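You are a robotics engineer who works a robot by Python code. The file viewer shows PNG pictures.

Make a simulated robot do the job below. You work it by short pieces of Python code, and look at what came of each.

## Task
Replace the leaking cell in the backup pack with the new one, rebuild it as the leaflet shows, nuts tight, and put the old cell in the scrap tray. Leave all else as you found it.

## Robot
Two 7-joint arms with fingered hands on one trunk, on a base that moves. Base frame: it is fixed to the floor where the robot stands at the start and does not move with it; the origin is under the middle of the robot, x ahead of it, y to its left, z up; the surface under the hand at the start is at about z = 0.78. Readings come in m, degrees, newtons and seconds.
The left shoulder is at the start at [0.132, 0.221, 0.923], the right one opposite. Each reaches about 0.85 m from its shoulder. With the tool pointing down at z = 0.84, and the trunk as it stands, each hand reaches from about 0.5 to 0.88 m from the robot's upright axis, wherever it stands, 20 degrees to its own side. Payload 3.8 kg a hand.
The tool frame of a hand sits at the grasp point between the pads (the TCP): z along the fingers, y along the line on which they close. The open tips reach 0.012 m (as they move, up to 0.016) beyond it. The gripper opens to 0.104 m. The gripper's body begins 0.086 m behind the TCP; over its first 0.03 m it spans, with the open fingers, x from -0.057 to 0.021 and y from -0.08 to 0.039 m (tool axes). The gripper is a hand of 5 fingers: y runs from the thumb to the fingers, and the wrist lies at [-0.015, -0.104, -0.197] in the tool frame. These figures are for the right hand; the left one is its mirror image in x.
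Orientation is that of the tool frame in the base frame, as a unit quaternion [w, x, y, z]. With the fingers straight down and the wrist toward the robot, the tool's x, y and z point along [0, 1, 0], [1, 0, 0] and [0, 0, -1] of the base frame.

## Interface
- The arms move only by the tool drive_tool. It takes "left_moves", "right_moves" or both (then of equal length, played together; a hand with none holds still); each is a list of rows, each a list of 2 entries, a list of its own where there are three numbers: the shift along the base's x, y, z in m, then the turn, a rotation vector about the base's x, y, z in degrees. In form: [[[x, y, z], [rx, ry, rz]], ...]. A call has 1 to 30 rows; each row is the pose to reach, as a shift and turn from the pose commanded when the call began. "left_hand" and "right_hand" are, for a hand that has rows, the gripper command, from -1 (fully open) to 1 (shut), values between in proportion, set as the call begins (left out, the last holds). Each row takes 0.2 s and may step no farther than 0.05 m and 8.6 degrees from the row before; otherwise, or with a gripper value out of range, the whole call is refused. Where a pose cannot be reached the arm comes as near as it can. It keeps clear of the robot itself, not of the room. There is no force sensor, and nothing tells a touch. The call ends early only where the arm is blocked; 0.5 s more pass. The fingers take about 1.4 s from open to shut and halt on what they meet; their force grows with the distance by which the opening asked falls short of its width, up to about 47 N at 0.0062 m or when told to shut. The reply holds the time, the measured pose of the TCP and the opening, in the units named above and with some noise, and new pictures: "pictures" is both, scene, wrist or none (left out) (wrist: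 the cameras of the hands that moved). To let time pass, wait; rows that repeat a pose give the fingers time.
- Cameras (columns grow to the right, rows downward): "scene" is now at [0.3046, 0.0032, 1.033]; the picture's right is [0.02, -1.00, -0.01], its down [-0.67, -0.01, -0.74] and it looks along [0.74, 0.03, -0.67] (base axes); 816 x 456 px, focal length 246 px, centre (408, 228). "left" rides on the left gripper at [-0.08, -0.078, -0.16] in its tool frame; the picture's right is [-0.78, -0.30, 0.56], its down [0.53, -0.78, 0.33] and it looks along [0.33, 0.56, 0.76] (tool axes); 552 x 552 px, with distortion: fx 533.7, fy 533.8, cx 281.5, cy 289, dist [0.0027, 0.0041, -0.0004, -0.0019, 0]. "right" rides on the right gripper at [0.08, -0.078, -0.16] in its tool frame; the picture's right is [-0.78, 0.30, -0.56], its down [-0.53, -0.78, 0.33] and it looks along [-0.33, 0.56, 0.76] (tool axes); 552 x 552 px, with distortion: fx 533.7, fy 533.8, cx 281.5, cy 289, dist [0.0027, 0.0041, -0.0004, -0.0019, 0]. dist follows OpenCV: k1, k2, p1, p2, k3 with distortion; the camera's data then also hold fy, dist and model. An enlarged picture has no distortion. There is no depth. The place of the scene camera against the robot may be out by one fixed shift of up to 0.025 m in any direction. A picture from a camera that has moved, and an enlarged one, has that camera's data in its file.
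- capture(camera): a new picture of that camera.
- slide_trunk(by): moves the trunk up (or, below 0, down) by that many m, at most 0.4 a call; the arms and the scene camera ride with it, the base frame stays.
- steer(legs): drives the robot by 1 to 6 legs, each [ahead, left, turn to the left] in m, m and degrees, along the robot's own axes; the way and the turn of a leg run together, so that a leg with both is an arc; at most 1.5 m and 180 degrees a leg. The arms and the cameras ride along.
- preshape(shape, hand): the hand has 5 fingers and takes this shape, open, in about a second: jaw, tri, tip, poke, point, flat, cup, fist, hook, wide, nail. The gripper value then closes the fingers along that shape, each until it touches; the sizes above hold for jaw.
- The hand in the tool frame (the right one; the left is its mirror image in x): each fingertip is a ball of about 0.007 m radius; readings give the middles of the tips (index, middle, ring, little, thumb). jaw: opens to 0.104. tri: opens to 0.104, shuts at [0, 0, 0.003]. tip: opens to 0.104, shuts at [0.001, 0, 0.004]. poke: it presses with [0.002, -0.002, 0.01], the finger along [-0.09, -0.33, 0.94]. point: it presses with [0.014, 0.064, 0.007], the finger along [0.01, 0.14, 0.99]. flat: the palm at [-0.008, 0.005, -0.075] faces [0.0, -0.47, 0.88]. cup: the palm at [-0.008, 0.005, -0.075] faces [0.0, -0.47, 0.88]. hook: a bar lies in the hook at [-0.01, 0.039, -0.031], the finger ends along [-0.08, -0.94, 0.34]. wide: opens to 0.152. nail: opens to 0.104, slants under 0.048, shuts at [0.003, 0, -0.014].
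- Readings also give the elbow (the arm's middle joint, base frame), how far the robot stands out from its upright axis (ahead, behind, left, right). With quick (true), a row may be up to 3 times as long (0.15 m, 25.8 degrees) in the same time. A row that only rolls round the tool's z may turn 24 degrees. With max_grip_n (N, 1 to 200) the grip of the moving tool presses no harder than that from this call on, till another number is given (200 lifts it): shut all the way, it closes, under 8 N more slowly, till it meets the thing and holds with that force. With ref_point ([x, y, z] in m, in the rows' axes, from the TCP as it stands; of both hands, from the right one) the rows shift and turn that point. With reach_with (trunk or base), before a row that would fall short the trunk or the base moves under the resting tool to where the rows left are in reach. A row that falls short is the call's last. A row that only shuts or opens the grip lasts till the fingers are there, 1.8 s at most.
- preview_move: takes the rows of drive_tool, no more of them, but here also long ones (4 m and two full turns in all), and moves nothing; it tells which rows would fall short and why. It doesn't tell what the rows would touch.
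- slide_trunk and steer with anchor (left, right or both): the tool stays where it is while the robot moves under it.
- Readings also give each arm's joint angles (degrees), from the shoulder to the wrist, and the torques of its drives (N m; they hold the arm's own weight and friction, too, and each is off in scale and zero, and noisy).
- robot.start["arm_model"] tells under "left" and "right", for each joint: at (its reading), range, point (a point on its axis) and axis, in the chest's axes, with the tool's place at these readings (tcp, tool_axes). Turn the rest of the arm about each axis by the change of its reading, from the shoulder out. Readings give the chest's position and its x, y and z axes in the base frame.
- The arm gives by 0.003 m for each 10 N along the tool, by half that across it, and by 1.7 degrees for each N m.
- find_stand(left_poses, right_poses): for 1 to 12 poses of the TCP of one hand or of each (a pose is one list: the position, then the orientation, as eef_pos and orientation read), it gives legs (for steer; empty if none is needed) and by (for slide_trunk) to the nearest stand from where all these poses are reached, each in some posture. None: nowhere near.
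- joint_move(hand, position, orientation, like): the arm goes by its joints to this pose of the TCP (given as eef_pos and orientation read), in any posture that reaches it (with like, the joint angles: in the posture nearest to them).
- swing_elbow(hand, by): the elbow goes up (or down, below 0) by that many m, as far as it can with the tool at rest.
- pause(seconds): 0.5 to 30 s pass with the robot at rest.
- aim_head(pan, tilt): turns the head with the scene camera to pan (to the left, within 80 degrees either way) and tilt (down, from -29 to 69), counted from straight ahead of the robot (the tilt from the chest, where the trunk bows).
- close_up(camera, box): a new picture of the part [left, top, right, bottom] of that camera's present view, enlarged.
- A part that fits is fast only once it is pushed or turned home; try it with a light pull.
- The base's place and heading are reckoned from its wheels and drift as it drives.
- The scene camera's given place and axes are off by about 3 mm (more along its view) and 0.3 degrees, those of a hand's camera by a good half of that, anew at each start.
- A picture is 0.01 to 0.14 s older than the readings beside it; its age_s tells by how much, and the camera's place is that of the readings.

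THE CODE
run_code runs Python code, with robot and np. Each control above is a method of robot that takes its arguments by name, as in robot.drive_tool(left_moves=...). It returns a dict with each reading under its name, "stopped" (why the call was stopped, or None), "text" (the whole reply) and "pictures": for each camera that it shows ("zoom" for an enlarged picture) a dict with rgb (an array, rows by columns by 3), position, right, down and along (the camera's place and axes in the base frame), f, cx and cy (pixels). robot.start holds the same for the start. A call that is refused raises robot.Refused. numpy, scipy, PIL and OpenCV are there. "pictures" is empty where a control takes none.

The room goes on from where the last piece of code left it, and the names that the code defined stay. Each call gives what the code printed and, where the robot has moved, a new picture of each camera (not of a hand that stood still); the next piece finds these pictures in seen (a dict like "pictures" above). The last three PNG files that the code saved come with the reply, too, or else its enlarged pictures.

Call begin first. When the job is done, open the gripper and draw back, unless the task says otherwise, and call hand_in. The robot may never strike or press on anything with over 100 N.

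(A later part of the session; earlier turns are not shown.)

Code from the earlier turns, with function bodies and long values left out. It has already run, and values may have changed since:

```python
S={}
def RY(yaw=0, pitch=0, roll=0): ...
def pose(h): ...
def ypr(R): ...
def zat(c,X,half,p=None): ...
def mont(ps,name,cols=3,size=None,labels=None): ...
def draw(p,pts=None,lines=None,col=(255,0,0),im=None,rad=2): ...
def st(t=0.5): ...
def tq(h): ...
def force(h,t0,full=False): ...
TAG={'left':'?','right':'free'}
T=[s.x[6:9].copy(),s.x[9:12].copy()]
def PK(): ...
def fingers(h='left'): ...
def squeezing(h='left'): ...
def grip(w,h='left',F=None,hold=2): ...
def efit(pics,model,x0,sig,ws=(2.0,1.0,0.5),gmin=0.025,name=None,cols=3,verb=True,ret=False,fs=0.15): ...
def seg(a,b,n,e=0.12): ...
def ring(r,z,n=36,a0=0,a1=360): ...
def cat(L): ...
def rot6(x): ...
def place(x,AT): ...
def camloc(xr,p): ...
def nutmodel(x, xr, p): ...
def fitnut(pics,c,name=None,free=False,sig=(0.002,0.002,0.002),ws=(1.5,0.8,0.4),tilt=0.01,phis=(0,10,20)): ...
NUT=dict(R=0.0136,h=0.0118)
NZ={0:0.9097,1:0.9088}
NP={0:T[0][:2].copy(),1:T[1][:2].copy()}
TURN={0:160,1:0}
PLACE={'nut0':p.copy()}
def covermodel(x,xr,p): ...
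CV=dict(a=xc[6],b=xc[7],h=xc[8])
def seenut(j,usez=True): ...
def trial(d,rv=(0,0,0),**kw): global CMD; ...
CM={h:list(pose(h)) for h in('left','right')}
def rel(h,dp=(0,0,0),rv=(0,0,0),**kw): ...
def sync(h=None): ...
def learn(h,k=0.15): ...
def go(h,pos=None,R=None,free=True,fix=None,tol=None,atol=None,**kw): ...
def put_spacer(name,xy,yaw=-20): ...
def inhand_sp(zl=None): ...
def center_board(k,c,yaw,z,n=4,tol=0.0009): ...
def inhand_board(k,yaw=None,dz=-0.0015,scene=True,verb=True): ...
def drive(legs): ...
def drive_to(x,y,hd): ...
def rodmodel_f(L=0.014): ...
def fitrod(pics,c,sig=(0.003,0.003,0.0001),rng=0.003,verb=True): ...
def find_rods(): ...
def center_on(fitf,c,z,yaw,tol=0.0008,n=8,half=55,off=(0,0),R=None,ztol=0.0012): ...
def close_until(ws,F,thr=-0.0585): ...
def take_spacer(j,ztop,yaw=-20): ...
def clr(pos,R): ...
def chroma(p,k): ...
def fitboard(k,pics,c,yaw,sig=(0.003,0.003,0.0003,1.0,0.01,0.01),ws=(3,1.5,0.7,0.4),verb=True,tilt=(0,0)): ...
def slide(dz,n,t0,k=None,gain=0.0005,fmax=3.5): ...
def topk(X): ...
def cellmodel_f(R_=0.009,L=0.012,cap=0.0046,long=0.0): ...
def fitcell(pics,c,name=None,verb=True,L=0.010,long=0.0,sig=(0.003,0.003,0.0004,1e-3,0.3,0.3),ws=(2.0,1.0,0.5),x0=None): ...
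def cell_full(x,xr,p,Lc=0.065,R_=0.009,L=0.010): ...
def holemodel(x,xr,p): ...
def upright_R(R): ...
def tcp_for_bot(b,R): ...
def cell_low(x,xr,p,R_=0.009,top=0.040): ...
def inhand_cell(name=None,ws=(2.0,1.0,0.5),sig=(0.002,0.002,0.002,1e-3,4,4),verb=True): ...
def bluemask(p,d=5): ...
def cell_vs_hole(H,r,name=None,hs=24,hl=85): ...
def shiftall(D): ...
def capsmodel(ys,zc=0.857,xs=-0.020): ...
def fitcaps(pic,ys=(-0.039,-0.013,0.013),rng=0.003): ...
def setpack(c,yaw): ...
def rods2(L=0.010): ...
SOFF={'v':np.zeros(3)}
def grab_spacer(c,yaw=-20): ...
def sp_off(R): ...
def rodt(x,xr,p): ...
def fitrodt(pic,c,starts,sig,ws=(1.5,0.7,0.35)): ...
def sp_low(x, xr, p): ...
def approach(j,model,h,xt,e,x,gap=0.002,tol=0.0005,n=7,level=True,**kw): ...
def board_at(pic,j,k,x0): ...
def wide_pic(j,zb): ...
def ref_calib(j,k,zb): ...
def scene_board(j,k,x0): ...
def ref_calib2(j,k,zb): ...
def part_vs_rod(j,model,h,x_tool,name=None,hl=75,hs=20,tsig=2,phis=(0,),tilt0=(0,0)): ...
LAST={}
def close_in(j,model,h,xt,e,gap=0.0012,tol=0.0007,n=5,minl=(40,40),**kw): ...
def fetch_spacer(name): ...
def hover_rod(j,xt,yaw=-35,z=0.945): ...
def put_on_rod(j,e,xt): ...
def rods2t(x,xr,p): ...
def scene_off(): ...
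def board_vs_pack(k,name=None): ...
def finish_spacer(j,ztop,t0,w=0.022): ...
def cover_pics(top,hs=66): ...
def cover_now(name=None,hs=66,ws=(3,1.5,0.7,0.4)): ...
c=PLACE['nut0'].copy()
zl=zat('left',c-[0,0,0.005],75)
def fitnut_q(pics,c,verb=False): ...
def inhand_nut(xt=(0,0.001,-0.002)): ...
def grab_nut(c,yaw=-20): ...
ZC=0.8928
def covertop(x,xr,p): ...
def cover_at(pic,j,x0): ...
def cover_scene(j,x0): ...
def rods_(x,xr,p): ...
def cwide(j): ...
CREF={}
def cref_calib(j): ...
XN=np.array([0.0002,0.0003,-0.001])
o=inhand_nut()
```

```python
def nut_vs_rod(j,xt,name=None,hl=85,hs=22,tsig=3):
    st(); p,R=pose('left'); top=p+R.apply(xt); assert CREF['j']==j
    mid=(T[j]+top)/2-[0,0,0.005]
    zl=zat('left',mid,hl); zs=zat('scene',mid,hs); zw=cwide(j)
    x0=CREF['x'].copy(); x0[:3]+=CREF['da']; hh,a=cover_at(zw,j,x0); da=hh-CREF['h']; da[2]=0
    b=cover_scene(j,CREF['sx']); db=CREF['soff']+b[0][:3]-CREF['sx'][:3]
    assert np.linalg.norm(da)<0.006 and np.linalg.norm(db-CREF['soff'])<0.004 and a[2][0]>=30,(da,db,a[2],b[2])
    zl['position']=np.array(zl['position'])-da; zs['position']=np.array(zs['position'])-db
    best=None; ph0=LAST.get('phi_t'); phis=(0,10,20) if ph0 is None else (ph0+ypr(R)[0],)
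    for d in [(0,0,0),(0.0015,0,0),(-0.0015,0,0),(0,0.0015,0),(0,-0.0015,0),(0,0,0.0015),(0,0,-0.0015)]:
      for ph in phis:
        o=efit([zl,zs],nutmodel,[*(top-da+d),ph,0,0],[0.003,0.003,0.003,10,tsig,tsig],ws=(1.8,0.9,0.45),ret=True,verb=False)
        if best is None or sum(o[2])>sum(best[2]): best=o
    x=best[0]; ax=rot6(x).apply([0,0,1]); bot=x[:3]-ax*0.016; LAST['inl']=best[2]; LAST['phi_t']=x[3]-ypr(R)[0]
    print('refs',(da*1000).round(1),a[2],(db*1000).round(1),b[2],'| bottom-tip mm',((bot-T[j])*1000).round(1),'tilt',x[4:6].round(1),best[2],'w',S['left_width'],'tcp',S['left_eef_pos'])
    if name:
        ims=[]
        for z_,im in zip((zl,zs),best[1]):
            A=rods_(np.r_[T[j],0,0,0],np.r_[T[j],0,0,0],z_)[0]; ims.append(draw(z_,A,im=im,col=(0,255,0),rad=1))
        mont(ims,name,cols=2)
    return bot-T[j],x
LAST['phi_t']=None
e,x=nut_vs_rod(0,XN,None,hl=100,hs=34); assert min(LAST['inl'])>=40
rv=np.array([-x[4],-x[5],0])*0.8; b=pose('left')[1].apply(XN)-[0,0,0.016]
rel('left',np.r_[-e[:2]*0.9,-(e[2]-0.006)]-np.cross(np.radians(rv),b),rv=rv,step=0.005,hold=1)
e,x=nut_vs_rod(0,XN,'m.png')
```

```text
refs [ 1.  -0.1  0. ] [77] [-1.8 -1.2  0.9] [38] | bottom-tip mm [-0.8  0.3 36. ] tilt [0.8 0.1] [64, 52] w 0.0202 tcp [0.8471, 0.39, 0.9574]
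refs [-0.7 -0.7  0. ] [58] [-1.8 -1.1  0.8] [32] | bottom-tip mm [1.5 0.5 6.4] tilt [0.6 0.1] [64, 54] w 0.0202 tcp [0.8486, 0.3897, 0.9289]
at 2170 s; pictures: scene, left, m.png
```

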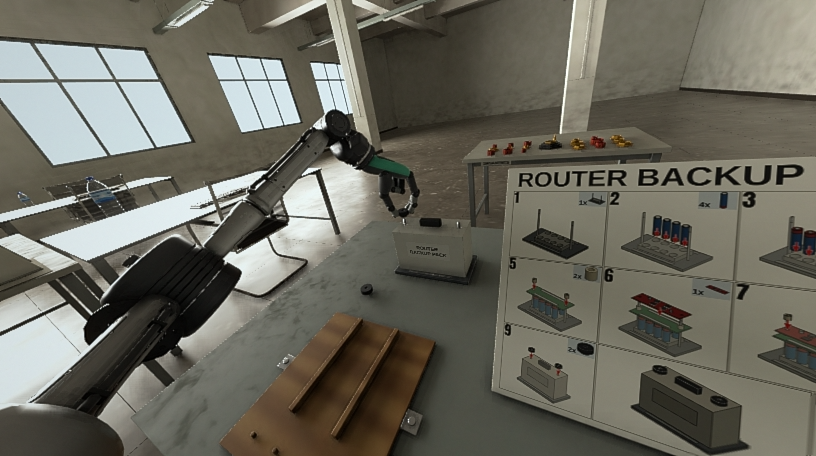

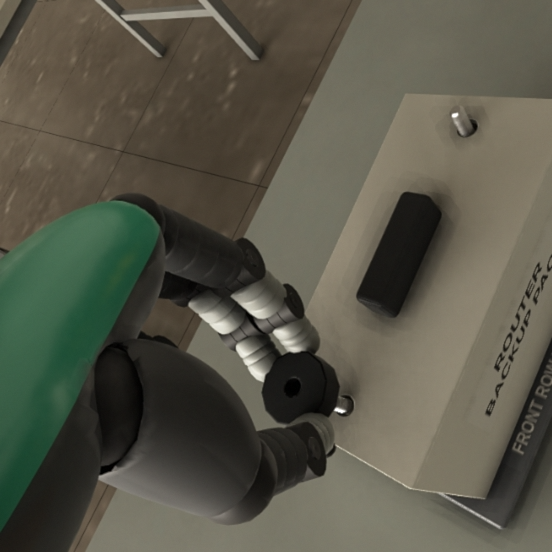

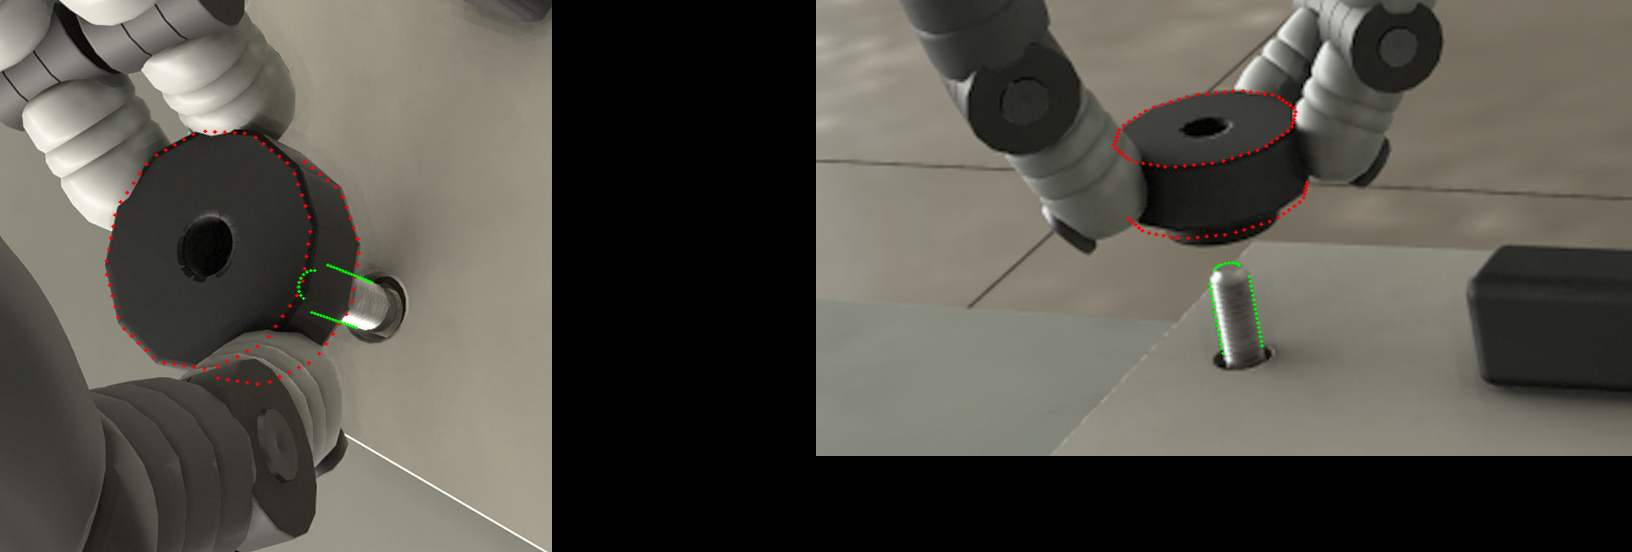

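```python
def nut_on(j,e,xt,gap=0.0012,tol=0.0007):
    for i in range(7):
        assert np.linalg.norm(e[:2])<0.004, e
        rel('left',np.r_[-e[:2]*0.7,-(e[2]-gap)*0.85],step=0.004,hold=1)
        e,x=nut_vs_rod(j,xt,'m.png'); assert min(LAST['inl'])>=35,LAST
        if np.linalg.norm(e[:2])<tol and e[2]<gap+0.0012: break
    assert np.linalg.norm(e[:2])<0.001
    st(); t0=tq('left')
    for i in range(4):
        rel('left',[0,0,-0.0018],step=0.004,hold=1); F=force('left',t0); print(S['left_eef_pos'],S['left_width'],F.round(1))
        if np.linalg.norm(F)>1.8: break
    e,x=nut_vs_rod(j,xt,'m2.png'); return e,x,t0
e,x,t0=nut_on(0,e,XN)
```

```text
refs [1.8 0.3 0. ] [48] [-1.8 -1.1  0.8] [27] | bottom-tip mm [ 0.6 -0.1  2.6] tilt [ 0.5 -0.1] [59, 55] w 0.0202 tcp [0.8487, 0.3894, 0.9252]
refs [ 1.1 -0.4  0. ] [58] [-1.8 -1.1  0.8] [30] | bottom-tip mm [0.1 0.7 1.1] tilt [0.6 0.1] [63, 55] w 0.0202 tcp [0.8475, 0.3897, 0.9231]
refs [ 0.4 -0.5  0. ] [60] [-1.8 -1.   0.8] [30] | bottom-tip mm [-0.  -0.5  0.6] tilt [ 0.6 -0.1] [62, 56] w 0.0202 tcp [0.8478, 0.3884, 0.9228]
[0.8476, 0.3892, 0.9205] 0.0202 [ 0.2 -0.4  0.1]
[0.8477, 0.3881, 0.9216] 0.0203 [0.  0.3 1.3]
[0.8472, 0.388, 0.9185] 0.0206 [ 0.4  0.8 -0.3]
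[0.8485, 0.3887, 0.9157] 0.0205 [0.  0.9 0.3]
refs [0.3 0.5 0. ] [60] [-1.8 -1.4  0.8] [30] | bottom-tip mm [ 0.6 -0.3 -5.6] tilt [ 2.2 -1.1] [66, 51] w 0.0205 tcp [0.8485, 0.3887, 0.9157]
at 2177 s; pictures: scene, left, m.png, m2.png
```

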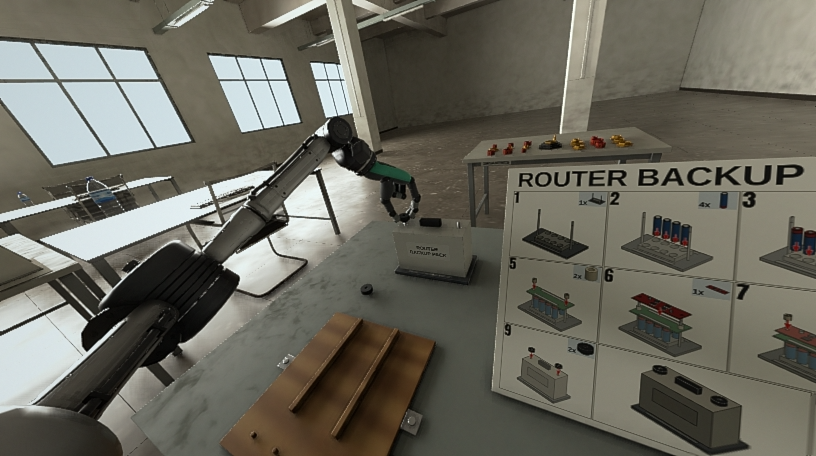

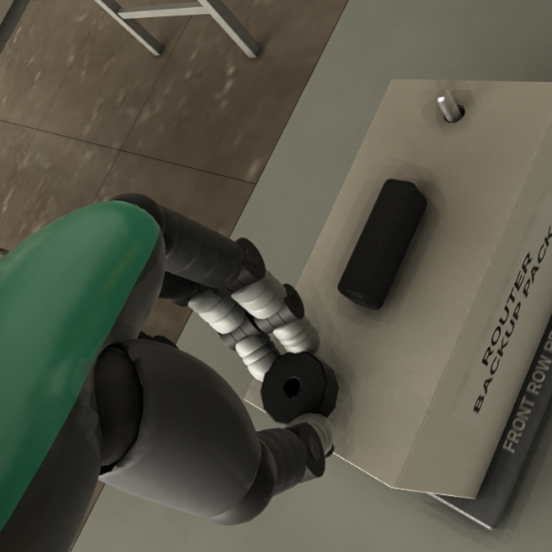

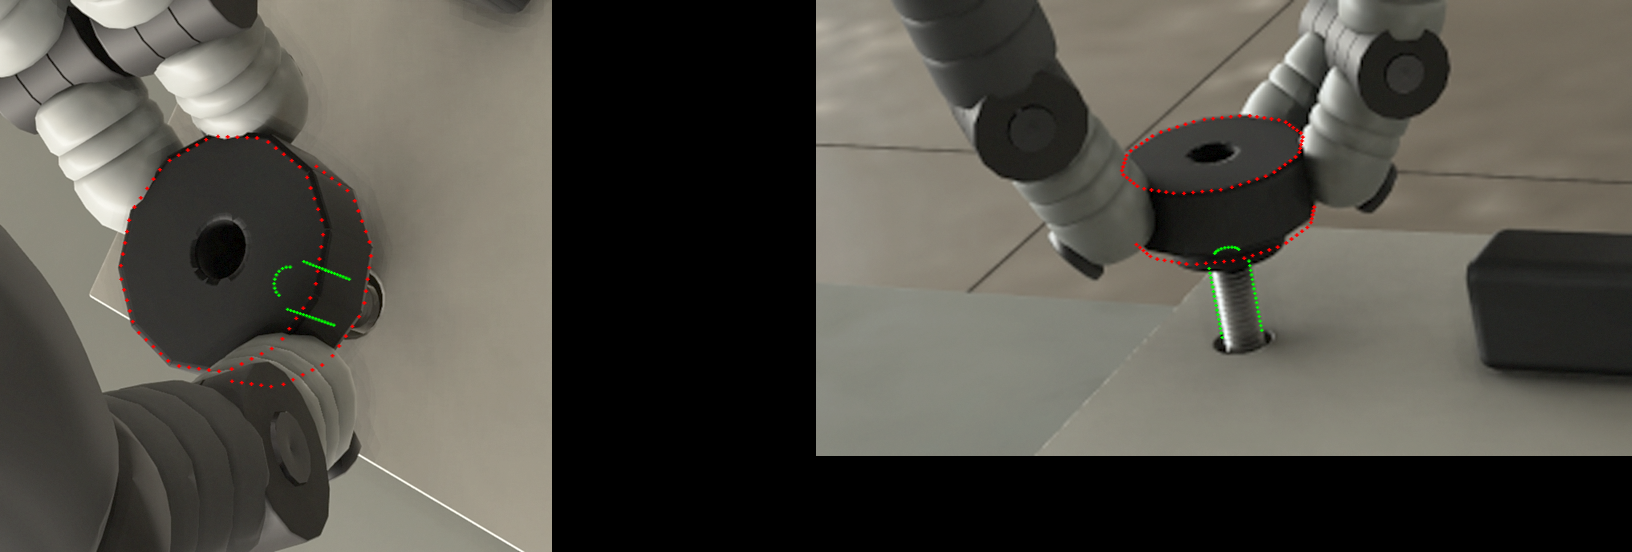

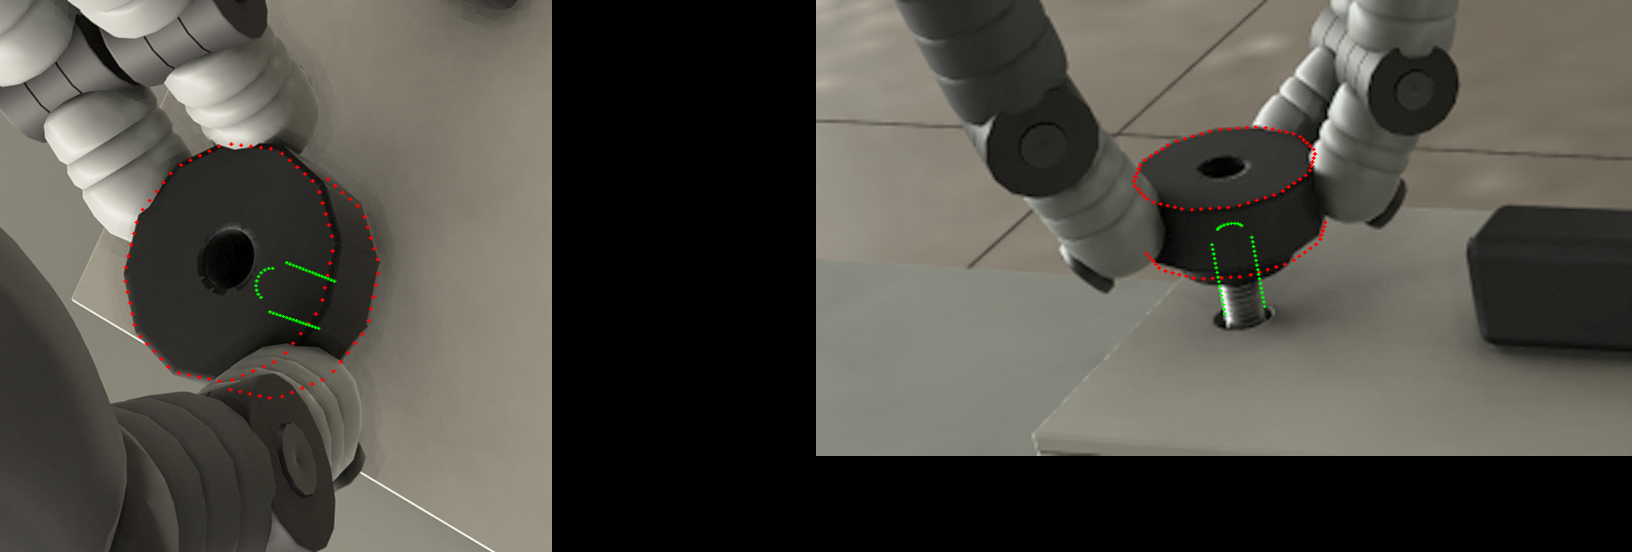

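```python
rel('left',[0,0.0007,0],hold=1)
for i in range(7):
    rel('left',[0,0,-0.0012],step=0.004,hold=1); F=force('left',t0); print(S['left_eef_pos'],S['left_width'],F.round(1))
    if np.linalg.norm(F)>2.0: break
e,x=nut_vs_rod(0,XN,'m.png'); print('top z',x[2])
p,R=pose('left'); o=x[:3]-p; print(o)
```

```text
[0.8476, 0.3894, 0.9154] 0.0205 [-0.6  0.1  0.5]
[0.8478, 0.3891, 0.9138] 0.0205 [ 0.4 -0.1 -0.4]
[0.8465, 0.3891, 0.9117] 0.0205 [-0.3  0.  -0.3]
[0.8465, 0.3895, 0.9114] 0.0205 [ 0.2 -0.5 -0.1]
[0.8477, 0.3906, 0.9113] 0.0207 [ 0.8 -1.3  0.7]
[0.8473, 0.3907, 0.9111] 0.0206 [ 2.8 -0.9  2.3]
refs [0.3 0.9 0. ] [61] [-1.8 -1.5  0.7] [29] | bottom-tip mm [  0.3   0.2 -10.7] tilt [-0.4 -0. ] [62, 54] w 0.0206 tcp [0.8473, 0.3907, 0.9111]
top z 0.9125707215028105
[ 0.0013 -0.0006  0.0015]
at 2182 s; pictures: scene, left, m.png
```

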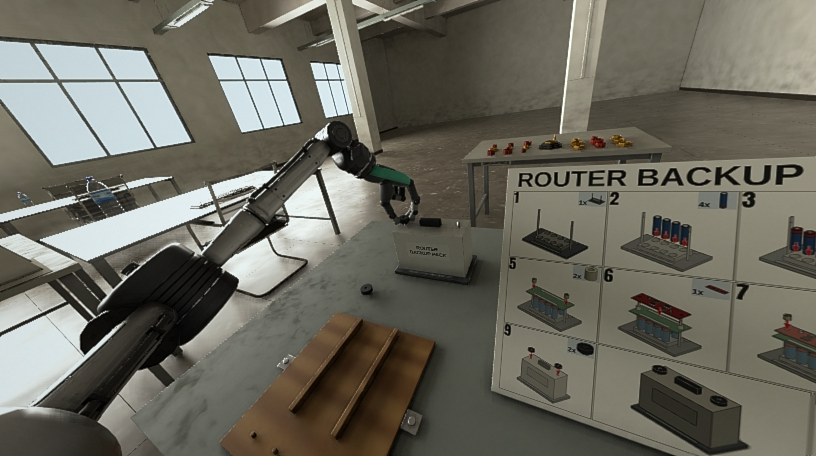

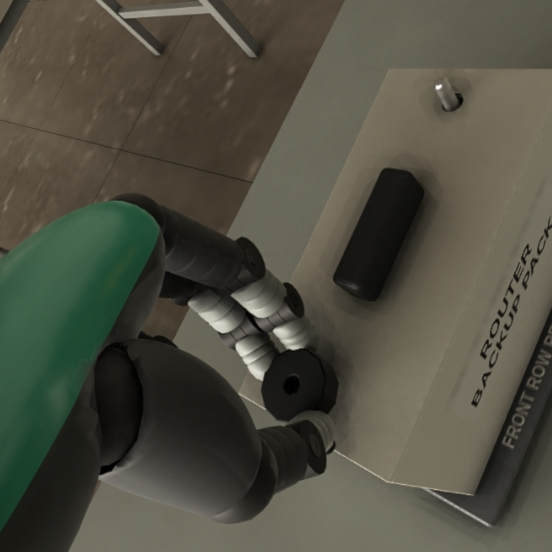

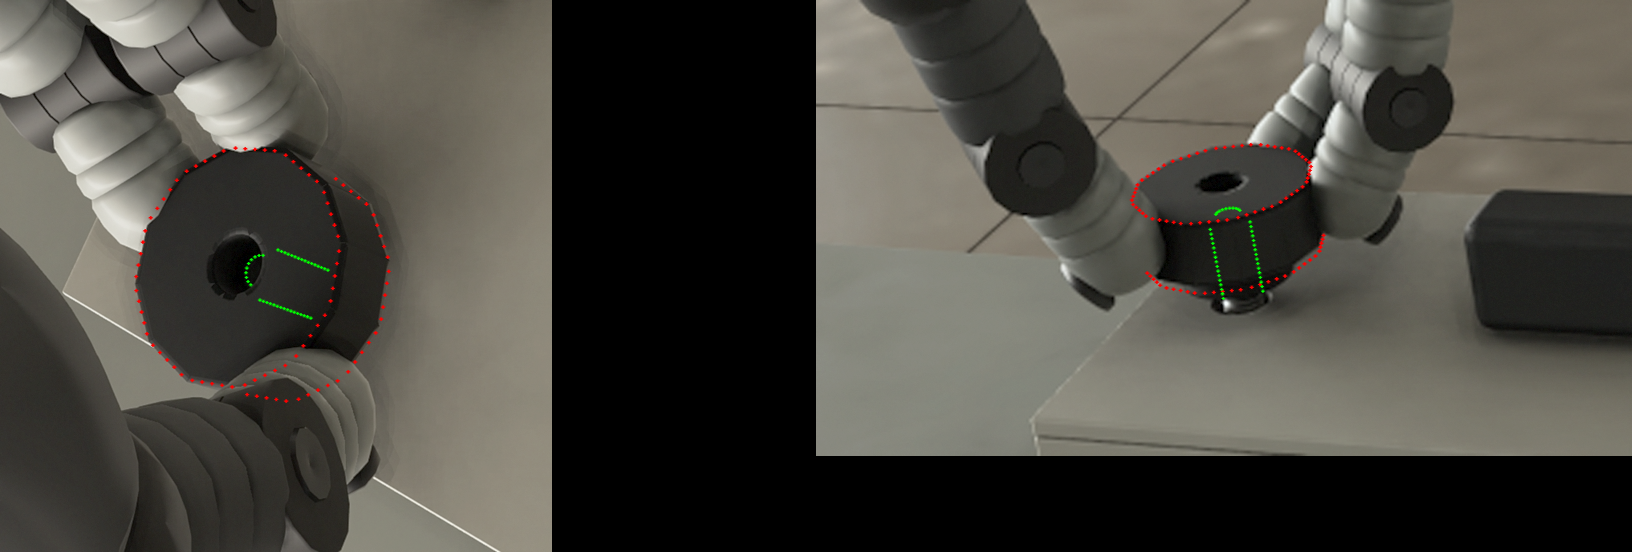

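```python
NP[0]=T[0][:2].copy(); NZ[0]=0.9125; TURN[0]=0
rel('left',[0.0008,-0.0004,0.0003],hold=1)
rel('left',[0,0,0],rv=[0,0,-33],astep=4); st(); TURN[0]-=33; print(S['left_eef_pos'],S['left_width'],force('left',t0).round(1))
grip(0.040,F=20); st(); o=seenut(0)
def relphi(j):
    o=fitnut_q([zat('left',np.array([*NP[j],NZ[j]-0.004]),70)],[*NP[j],NZ[j]]); return o[0][3]%30,o
def stroke2(j,y0,y1,F=20,dzg=-0.0025,w=0.018,press=0.0,verb=True):
    go('left',[*NP[j],NZ[j]+dzg+0.001],RY(y0),astep=8)
    ph,o=relphi(j); assert o[2][0]>=35 and np.linalg.norm(o[0][:2]-T[j][:2])<0.005; e=o[0][:2]-pose('left')[0][:2]
    rel('left',[e[0]*0.7,e[1]*0.7,NZ[j]+dzg-CM['left'][0][2]],hold=1); t0=tq('left')
    grip(0.030,hold=1,F=F); grip(w,F=F); st(); w0=S['left_width']; F0=force('left',t0); a0,o0=relphi(j); h0=ypr(pose('left')[1])[0]
    dz=0.0008*(y1-y0)/360
    rel('left',[0,0,dz-press],rv=[0,0,y1-y0],astep=7); st(); a1,o1=relphi(j); h1=ypr(pose('left')[1])[0]; w1=S['left_width']
    slip=((a1-a0)-(h1-h0)+15)%30-15
    TURN[j]+=y1-y0; NZ[j]+=dz; p=pose('left')[0]
    grip(0.040,F=F); st(); a2,o2=relphi(j)
    print('stroke',j,'turn',TURN[j],'e',(e*1000).round(1),'F0',F0.round(1),'w',w0,w1,'phi %.1f %.1f %.1f %.1f'%(ph,a0,a1,a2),'slip %.1f'%slip,'inl',o0[2],o1[2],'tcp',p.round(4))
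    return slip,o2
def nut_h(j):
    zs=zat('scene',[*T[j][:2],NZ[j]-0.005],24); b=cover_scene(j,CREF['sx']); db=CREF['soff']+b[0][:3]-CREF['sx'][:3]; zs['position']=np.array(zs['position'])-db; best=None
    for ph in(0,10,20):
        for dz in(0,0.001,-0.001):
            o=efit([zs],nutmodel,[*T[j][:2],NZ[j]+dz,ph,0,0],[0.0002,0.0005,0.003,10,0.01,0.01],ws=(1.5,0.7,0.35),ret=True,verb=False)
            if best is None or o[2][0]>best[2][0]: best=o
    print('   nut top by scene',best[0][:3].round(4),best[2],b[2]); return best
o=nut_h(0)
for k in range(2):
    s,o2=stroke2(0,85,-68,F=16); o=nut_h(0)
mont([o2[1][0],o[1][0]],'m.png',cols=2)
```

```text
[0.8469, 0.3907, 0.9117] 0.0207 [2.7 2.7 4.3]
nut [0.8503 0.389  0.9129] phi 2.9 tilt [-0. -0.] [] [60]
   nut top by scene [0.8483 0.3896 0.9128] [65] [30]
stroke 0 turn -186 e [-3.9  1.1] F0 [-1.1 -0.9 -1. ] w 0.0208 0.019 phi 4.8 3.6 4.2 3.7 slip 3.5 inl [68] [62] tcp [0.8506 0.3896 0.9092]
   nut top by scene [0.8483 0.3895 0.9123] [67] [31]
stroke 0 turn -339 e [-2.7 -0.8] F0 [ 0.6 -1.  -1.4] w 0.0205 0.02 phi 3.1 1.3 1.6 4.1 slip 3.2 inl [63] [61] tcp [0.8481 0.3882 0.909 ]
   nut top by scene [0.8483 0.3896 0.9118] [66] [32]
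at 2220 s; pictures: scene, left, m.png
```

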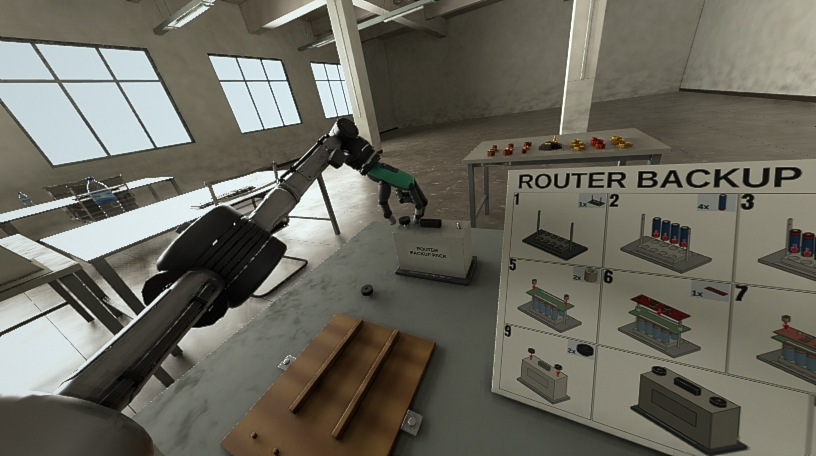

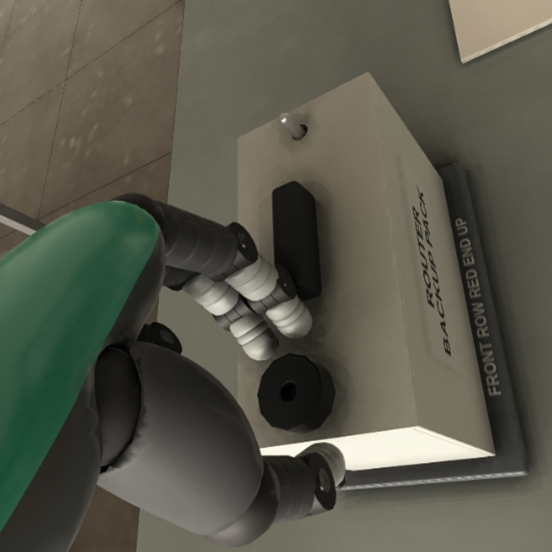

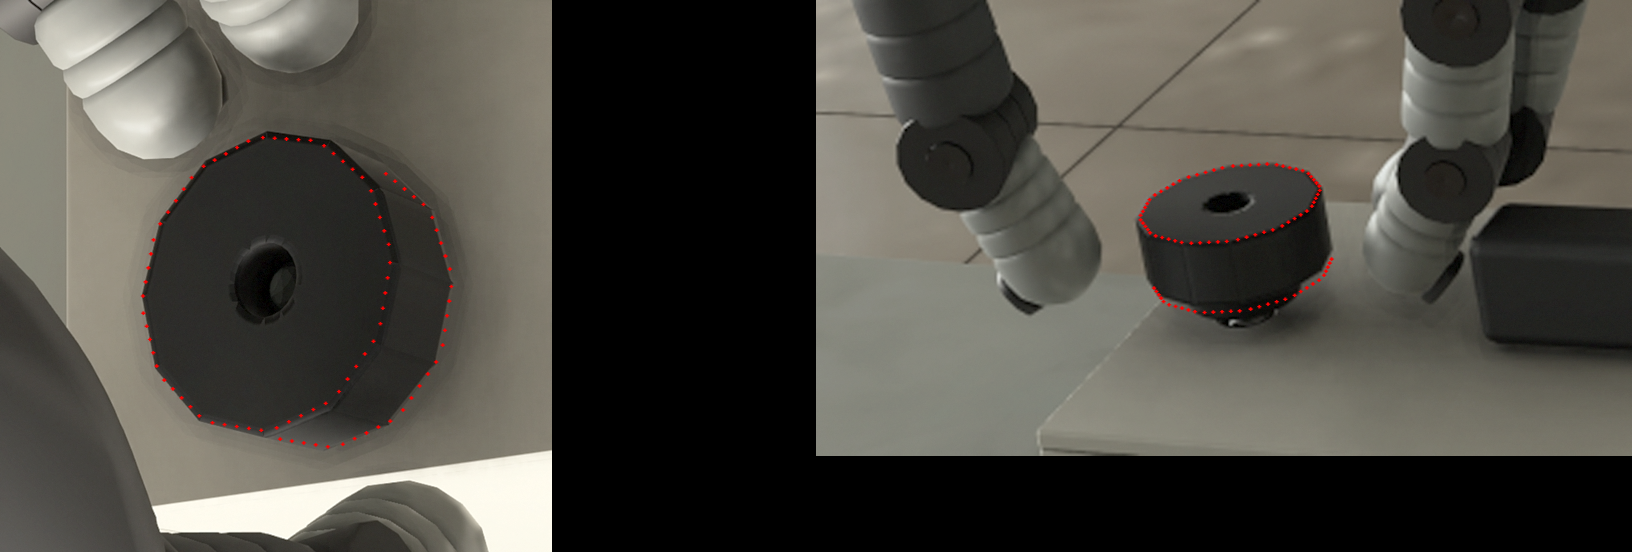

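```python
NZ[0]=0.9118
for k in range(8):
    s,o2=stroke2(0,70,-68,F=16); o=nut_h(0); NZ[0]=0.5*NZ[0]+0.5*o[0][2]
    if abs(s)>8 or o[0][2]<0.9094: break
mont([o2[1][0],o[1][0]],'m.png',cols=2)
```

```text
stroke 0 turn -477 e [-1.9  0.3] F0 [ 0.1 -3.3 -1.6] w 0.0211 0.0212 phi 0.3 29.3 14.3 13.8 slip 2.7 inl [60] [54] tcp [0.8487 0.3886 0.9086]
   nut top by scene [0.8483 0.3896 0.9114] [65] [31]
stroke 0 turn -615 e [-2.3  1.4] F0 [ 0.1 -2.8 -0.7] w 0.0198 0.0199 phi 13.7 14.7 27.8 27.7 slip 1.1 inl [53] [60] tcp [0.8484 0.3892 0.9098]
   nut top by scene [0.8485 0.3874 0.9131] [59] [28]
stroke 0 turn -753 e [-1.1 -0.9] F0 [ 0.1 -2.5 -0.9] w 0.0211 0.0206 phi 27.7 28.8 12.1 12.9 slip 1.1 inl [51] [56] tcp [0.8465 0.3898 0.9087]
   nut top by scene [0.8483 0.3898 0.9104] [67] [34]
stroke 0 turn -891 e [-2.2 -0.1] F0 [-0.6 -1.9 -1.7] w 0.0205 0.0201 phi 11.8 11.6 30.0 26.9 slip 6.2 inl [63] [65] tcp [0.8485 0.3894 0.9082]
   nut top by scene [0.8481 0.3908 0.9099] [71] [30]
stroke 0 turn -1029 e [-2.3  0.2] F0 [ 1.8 -1.5  0.1] w 0.0208 0.0197 phi 27.2 27.2 9.1 12.6 slip -0.3 inl [63] [56] tcp [0.8481 0.3887 0.9073]
   nut top by scene [0.8482 0.3912 0.9094] [66] [29]
stroke 0 turn -1167 e [-2.2  0. ] F0 [ 0.3 -1.9 -1.2] w 0.0211 0.0206 phi 9.2 9.5 24.2 23.4 slip 2.7 inl [64] [60] tcp [0.8481 0.3899 0.9065]
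   nut top by scene [0.8481 0.3913 0.9091] [71] [28]
at 2313 s; pictures: scene, m.png
```

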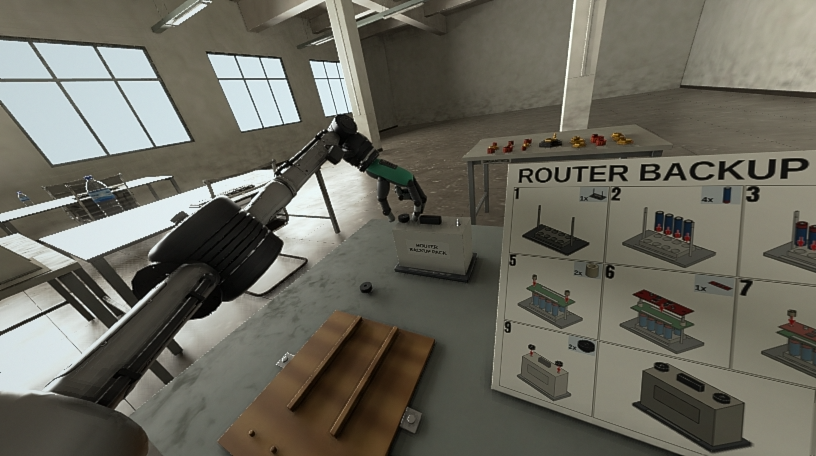

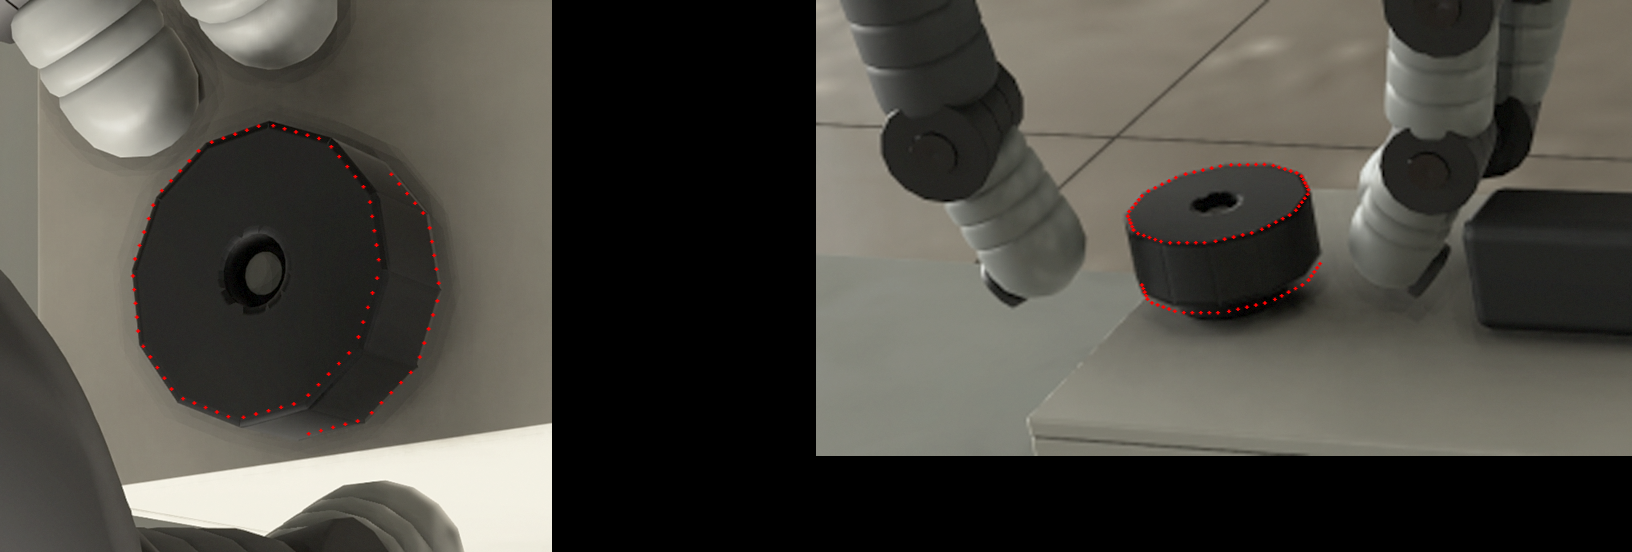

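```python
def fine_stroke(j,y0,y1,F=25,w=0.016,dzg=-0.0025,da=12,stop=3):
    go('left',[*NP[j],NZ[j]+dzg+0.001],RY(y0),astep=8)
    ph,o=relphi(j); assert o[2][0]>=35 and np.linalg.norm(o[0][:2]-T[j][:2])<0.005; e=o[0][:2]-pose('left')[0][:2]
    rel('left',[e[0]*0.7,e[1]*0.7,NZ[j]+dzg-CM['left'][0][2]],hold=1); t0=tq('left')
    grip(0.030,hold=1,F=F); grip(w,F=F); st(); a0,o0=relphi(j); tot=((a0-ph)+15)%30-15; a=a0; still=0; y=y0
    print(' gripped w',S['left_width'],squeezing(),'phi %.1f -> %.1f'%(ph,a0),force('left',t0).round(1))
    while y-da>=y1:
        rel('left',[0,0,0],rv=[0,0,-da],astep=4); y-=da; st(); a1,o1=relphi(j); d=((a1-a)+20)%30-20; a=a1; tot+=d
        W=force('left',t0,full=True)
        print('   hand',y,'nut d %.1f tot %.1f'%(d,tot),o1[2],'w',S['left_width'],'Mz %.2f'%W[5],'F',force('left',t0).round(1))
        still=still+1 if d>-3 else 0
        if still>=stop: break
    grip(0.040,F=F); st(); a2,o2=relphi(j); tot+=((a2-a)+15)%30-15; TURN[j]+=tot
    print(' released phi %.1f net %.1f'%(a2,tot),'TURN',round(TURN[j])); return tot,still,o2
NZ[0]=0.9090
tot,still,o2=fine_stroke(0,70,-62); o=nut_h(0)
mont([o2[1][0],o[1][0]],'m.png',cols=2)
```

```text
gripped w 0.0191 -0.0659 phi 23.7 -> 24.4 [-0.6 -2.3 -1. ]
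   hand 58 nut d -12.0 tot -11.3 [63] w 0.0178 Mz -0.41 F [-1.  -2.8 -2.3]
   hand 46 nut d -12.5 tot -23.8 [66] w 0.0183 Mz -0.02 F [-1.2 -2.4 -1.5]
   hand 34 nut d -12.0 tot -35.7 [65] w 0.0185 Mz 0.36 F [-1.2 -2.3 -1. ]
   hand 22 nut d -11.3 tot -47.0 [62] w 0.0186 Mz 0.50 F [-4.3 -2.8 -1.2]
   hand 10 nut d -11.7 tot -58.7 [61] w 0.0185 Mz 0.63 F [-4.3 -1.7 -1.4]
   hand -2 nut d -13.5 tot -72.2 [65] w 0.0185 Mz 0.61 F [-4.8 -1.4 -1.6]
   hand -14 nut d -13.8 tot -86.0 [66] w 0.0186 Mz 0.48 F [-5.2  0.6 -1.5]
   hand -26 nut d -12.1 tot -98.2 [68] w 0.0186 Mz 0.29 F [-2.2  0.5 -2.3]
   hand -38 nut d -11.9 tot -110.1 [66] w 0.0186 Mz -0.64 F [-4.   4.  -2.1]
   hand -50 nut d -11.7 tot -121.8 [63] w 0.0185 Mz -1.26 F [-4.3  5.1 -4.2]
   hand -62 nut d -10.6 tot -132.5 [63] w 0.0184 Mz -1.67 F [-2.8  5.7 -1.5]
 released phi 10.1 net -133.6 TURN -1301
   nut top by scene [0.8484 0.3884 0.9111] [68] [26]
at 2341 s; pictures: scene, left, m.png
```

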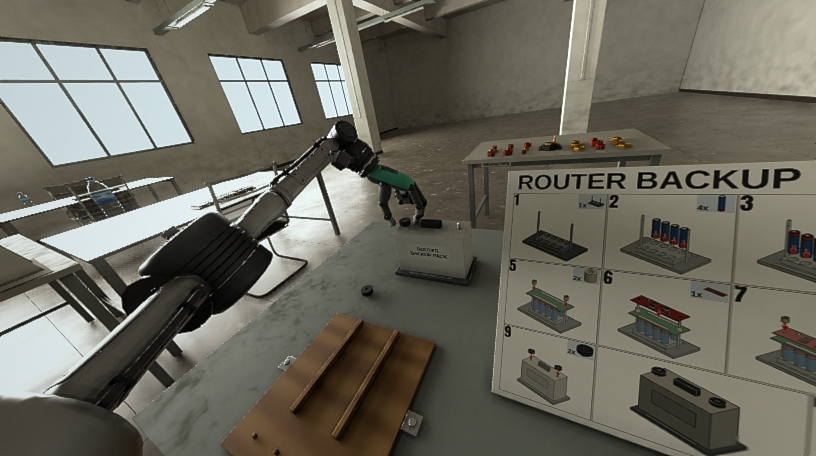

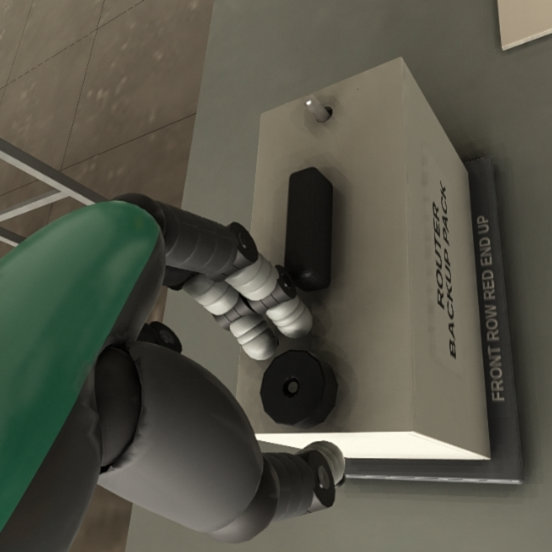

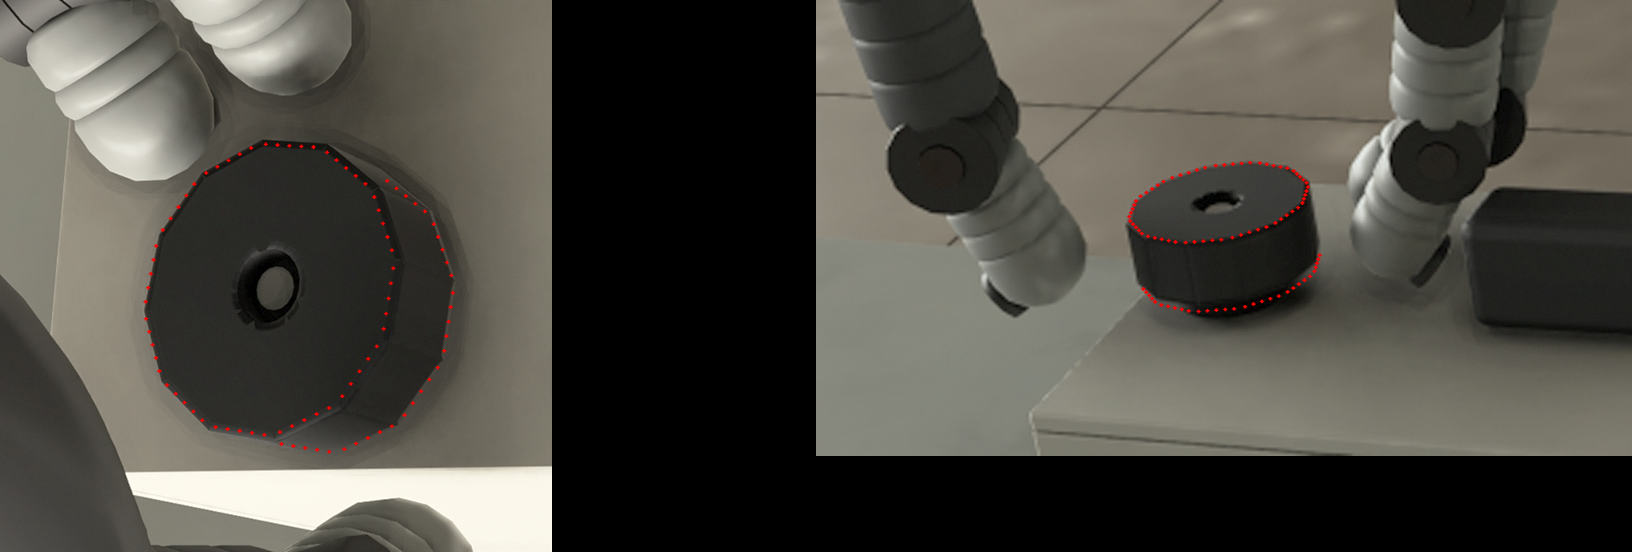

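```python
NZ[0]=0.9087
for k in range(3):
    tot,still,o2=fine_stroke(0,50,-46)
    if still>=3: break
o=nut_h(0)
mont([o2[1][0],o[1][0]],'m.png',cols=2)
```

```text
gripped w 0.0178 -0.0648 phi 7.8 -> 10.2 [-2.5 -1.8 -0.8]
   hand 38 nut d -8.9 tot -6.6 [66] w 0.0183 Mz -0.09 F [-3.2 -1.  -0.9]
   hand 26 nut d -14.1 tot -20.7 [62] w 0.0181 Mz 0.01 F [-2.4  0.8 -1.2]
   hand 14 nut d -11.8 tot -32.5 [68] w 0.0177 Mz 0.35 F [-5.   1.  -1.2]
   hand 2 nut d -12.9 tot -45.4 [71] w 0.0179 Mz 0.51 F [-5.2  1.4 -0.7]
   hand -10 nut d -8.8 tot -54.2 [60] w 0.0174 Mz 0.52 F [-3.8  3.1 -0.9]
   hand -22 nut d -11.5 tot -65.7 [61] w 0.0181 Mz 0.39 F [-4.4  3.4 -2. ]
   hand -34 nut d -11.9 tot -77.6 [64] w 0.0183 Mz 0.04 F [-4.   5.1 -1.6]
   hand -46 nut d -12.6 tot -90.2 [65] w 0.0182 Mz -0.84 F [-0.7  5.3  0.7]
 released phi 7.1 net -90.7 TURN -1391
 gripped w 0.0196 -0.0652 phi 7.5 -> 8.3 [-1.9 -0.4 -2. ]
   hand 38 nut d -5.4 tot -4.6 [65] w 0.0186 Mz 0.06 F [-3.8  2.1 -2.2]
   hand 26 nut d -14.3 tot -18.8 [68] w 0.0187 Mz 0.33 F [-3.7  2.3 -2.9]
   hand 14 nut d -11.6 tot -30.4 [65] w 0.0186 Mz 0.43 F [-4.8  3.  -3. ]
   hand 2 nut d -12.5 tot -42.9 [72] w 0.0187 Mz 0.56 F [-2.2  2.8 -2.9]
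   hand -10 nut d -10.8 tot -53.7 [61] w 0.0186 Mz 0.50 F [-2.8  5.5 -3.3]
   hand -22 nut d -11.0 tot -64.7 [65] w 0.018 Mz 0.41 F [-2.   6.7 -2.3]
   hand -34 nut d -8.3 tot -73.0 [66] w 0.0185 Mz -0.32 F [-2.5  7.1 -2. ]
   hand -46 nut d -10.7 tot -83.7 [69] w 0.0185 Mz -0.72 F [-0.4  9.2 -1.4]
 released phi 15.1 net -82.3 TURN -1474
 gripped w 0.0196 -0.0651 phi 15.5 -> 14.6 [-1.2 -0.6 -1.3]
   hand 38 nut d 4.0 tot 3.1 [62] w 0.0179 Mz -0.12 F [-2.5  0.7  0.5]
   hand 26 nut d -8.2 tot -5.2 [52] w 0.0171 Mz 0.45 F [-4.3  2.9 -0.4]
   hand 14 nut d -5.3 tot -10.4 [57] w 0.0176 Mz 0.55 F [-3.2 -2.6 -0.7]
   hand 2 nut d 2.8 tot -7.6 [55] w 0.0181 Mz 0.69 F [-3.5 -0.9  0.4]
   hand -10 nut d -9.6 tot -17.2 [56] w 0.0183 Mz 0.87 F [-6.2 -1.5 -1.2]
   hand -22 nut d -11.6 tot -28.8 [52] w 0.0184 Mz 0.74 F [-6.9 -0.9 -2.1]
   hand -34 nut d -8.8 tot -37.6 [49] w 0.0183 Mz 0.16 F [-8.1  1.5 -0.2]
   hand -46 nut d -5.9 tot -43.5 [50] w 0.0181 Mz 0.03 F [-1.4  3.6  0.6]
 released phi 29.2 net -46.4 TURN -1520
   nut top by scene [0.8483 0.3899 0.9089] [67] [22]
at 2407 s; pictures: scene, left, m.png
```

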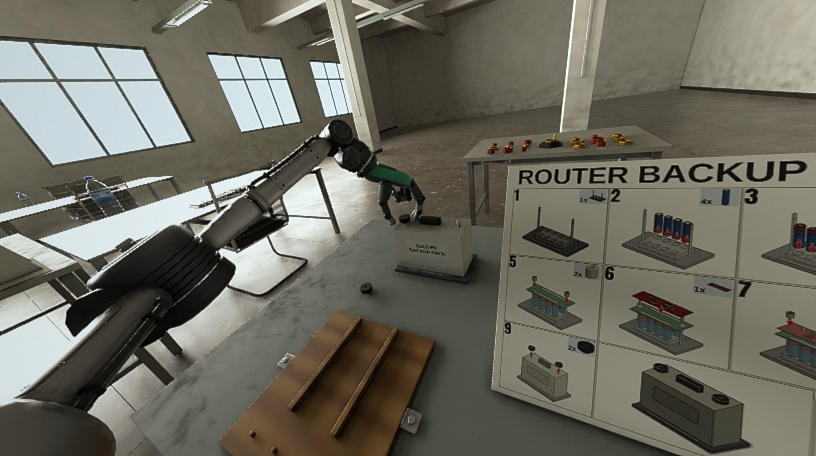

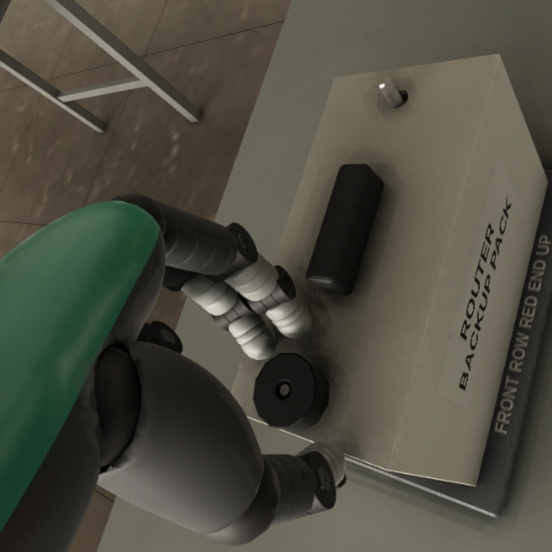

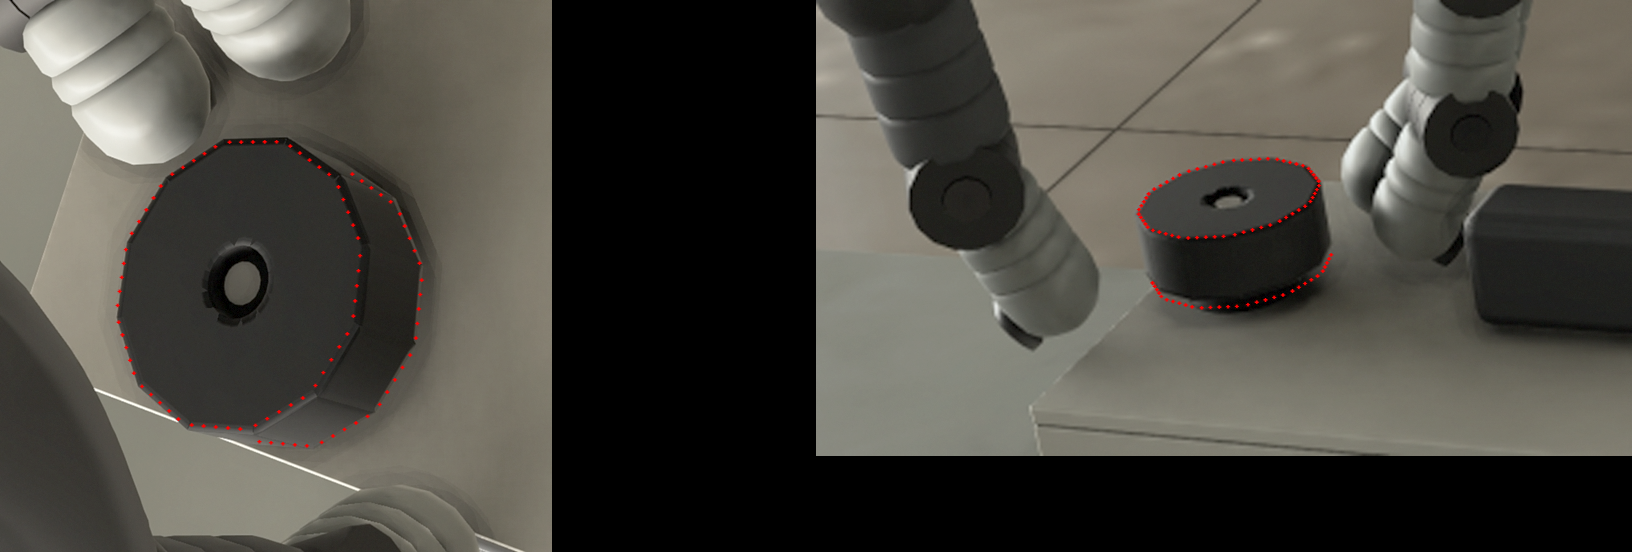

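```python
def snug(j,y0=10,ang=40,F=28,w=0.014,dzg=-0.003):
    go('left',[*NP[j],NZ[j]+dzg],RY(y0),astep=8)
    for i in range(3):
        ph,o=relphi(j); assert o[2][0]>=35 and np.linalg.norm(o[0][:2]-T[j][:2])<0.005; e=o[0][:2]-pose('left')[0][:2]
        if np.linalg.norm(e)<0.001: break
        rel('left',[e[0]*0.7,e[1]*0.7,0],hold=1); st()
    t0=tq('left'); grip(0.030,hold=1,F=F); grip(w,F=F); st(); seq=[relphi(j)[0]]; Fs=[]
    for k in range(int(round(ang/10))):
        rel('left',[0,0,0],rv=[0,0,-10],astep=3.4); st(); seq.append(relphi(j)[0]); Fs.append(force('left',t0).round(1).tolist())
    w1=S['left_width']; grip(0.040,F=F); st(); a2,o2=relphi(j)
    al=[ph]+seq+[a2]; ds=[((b-a)+18)%30-18 for a,b in zip(al[:-1],al[1:])]; tot=sum(ds); TURN[j]+=tot
    print('snug',j,'phi %.1f -> %.1f'%(ph,a2),'steps',np.round(ds,1),'net %.1f'%tot,'TURN',round(TURN[j]),'w',w1,'F',Fs[-1]); return tot,o2
for k in range(4):
    tot,o2=snug(0)
    if tot>-3: break
o=nut_h(0); mont([o2[1][0],o[1][0]],'m.png',cols=2)
```

```text
snug 0 phi 0.6 -> 19.1 steps [  0.2  -2.4   0.3   0.9 -10.9   0.4] net -11.5 TURN -1532 w 0.005 F [10.8, 4.2, 3.6]
Traceback (most recent call last):
  File "code190", line 14, in <module>
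    tot,o2=snug(0)
           ~~~~^^^
  File "code190", line 4, in snug
    ph,o=relphi(j); assert o[2][0]>=35 and np.linalg.norm(o[0][:2]-T[j][:2])<0.005; e=o[0][:2]-pose('left')[0][:2]
                           ^^^^^^^^^^^^^^^^^^^^^^^^^^^^^^^^^^^^^^^^^^^^^^^^^^^^^^^
AssertionError
at 2427 s; pictures: scene, left, 4518_zoom.png, 4522_zoom.png, 4526_zoom.png
```

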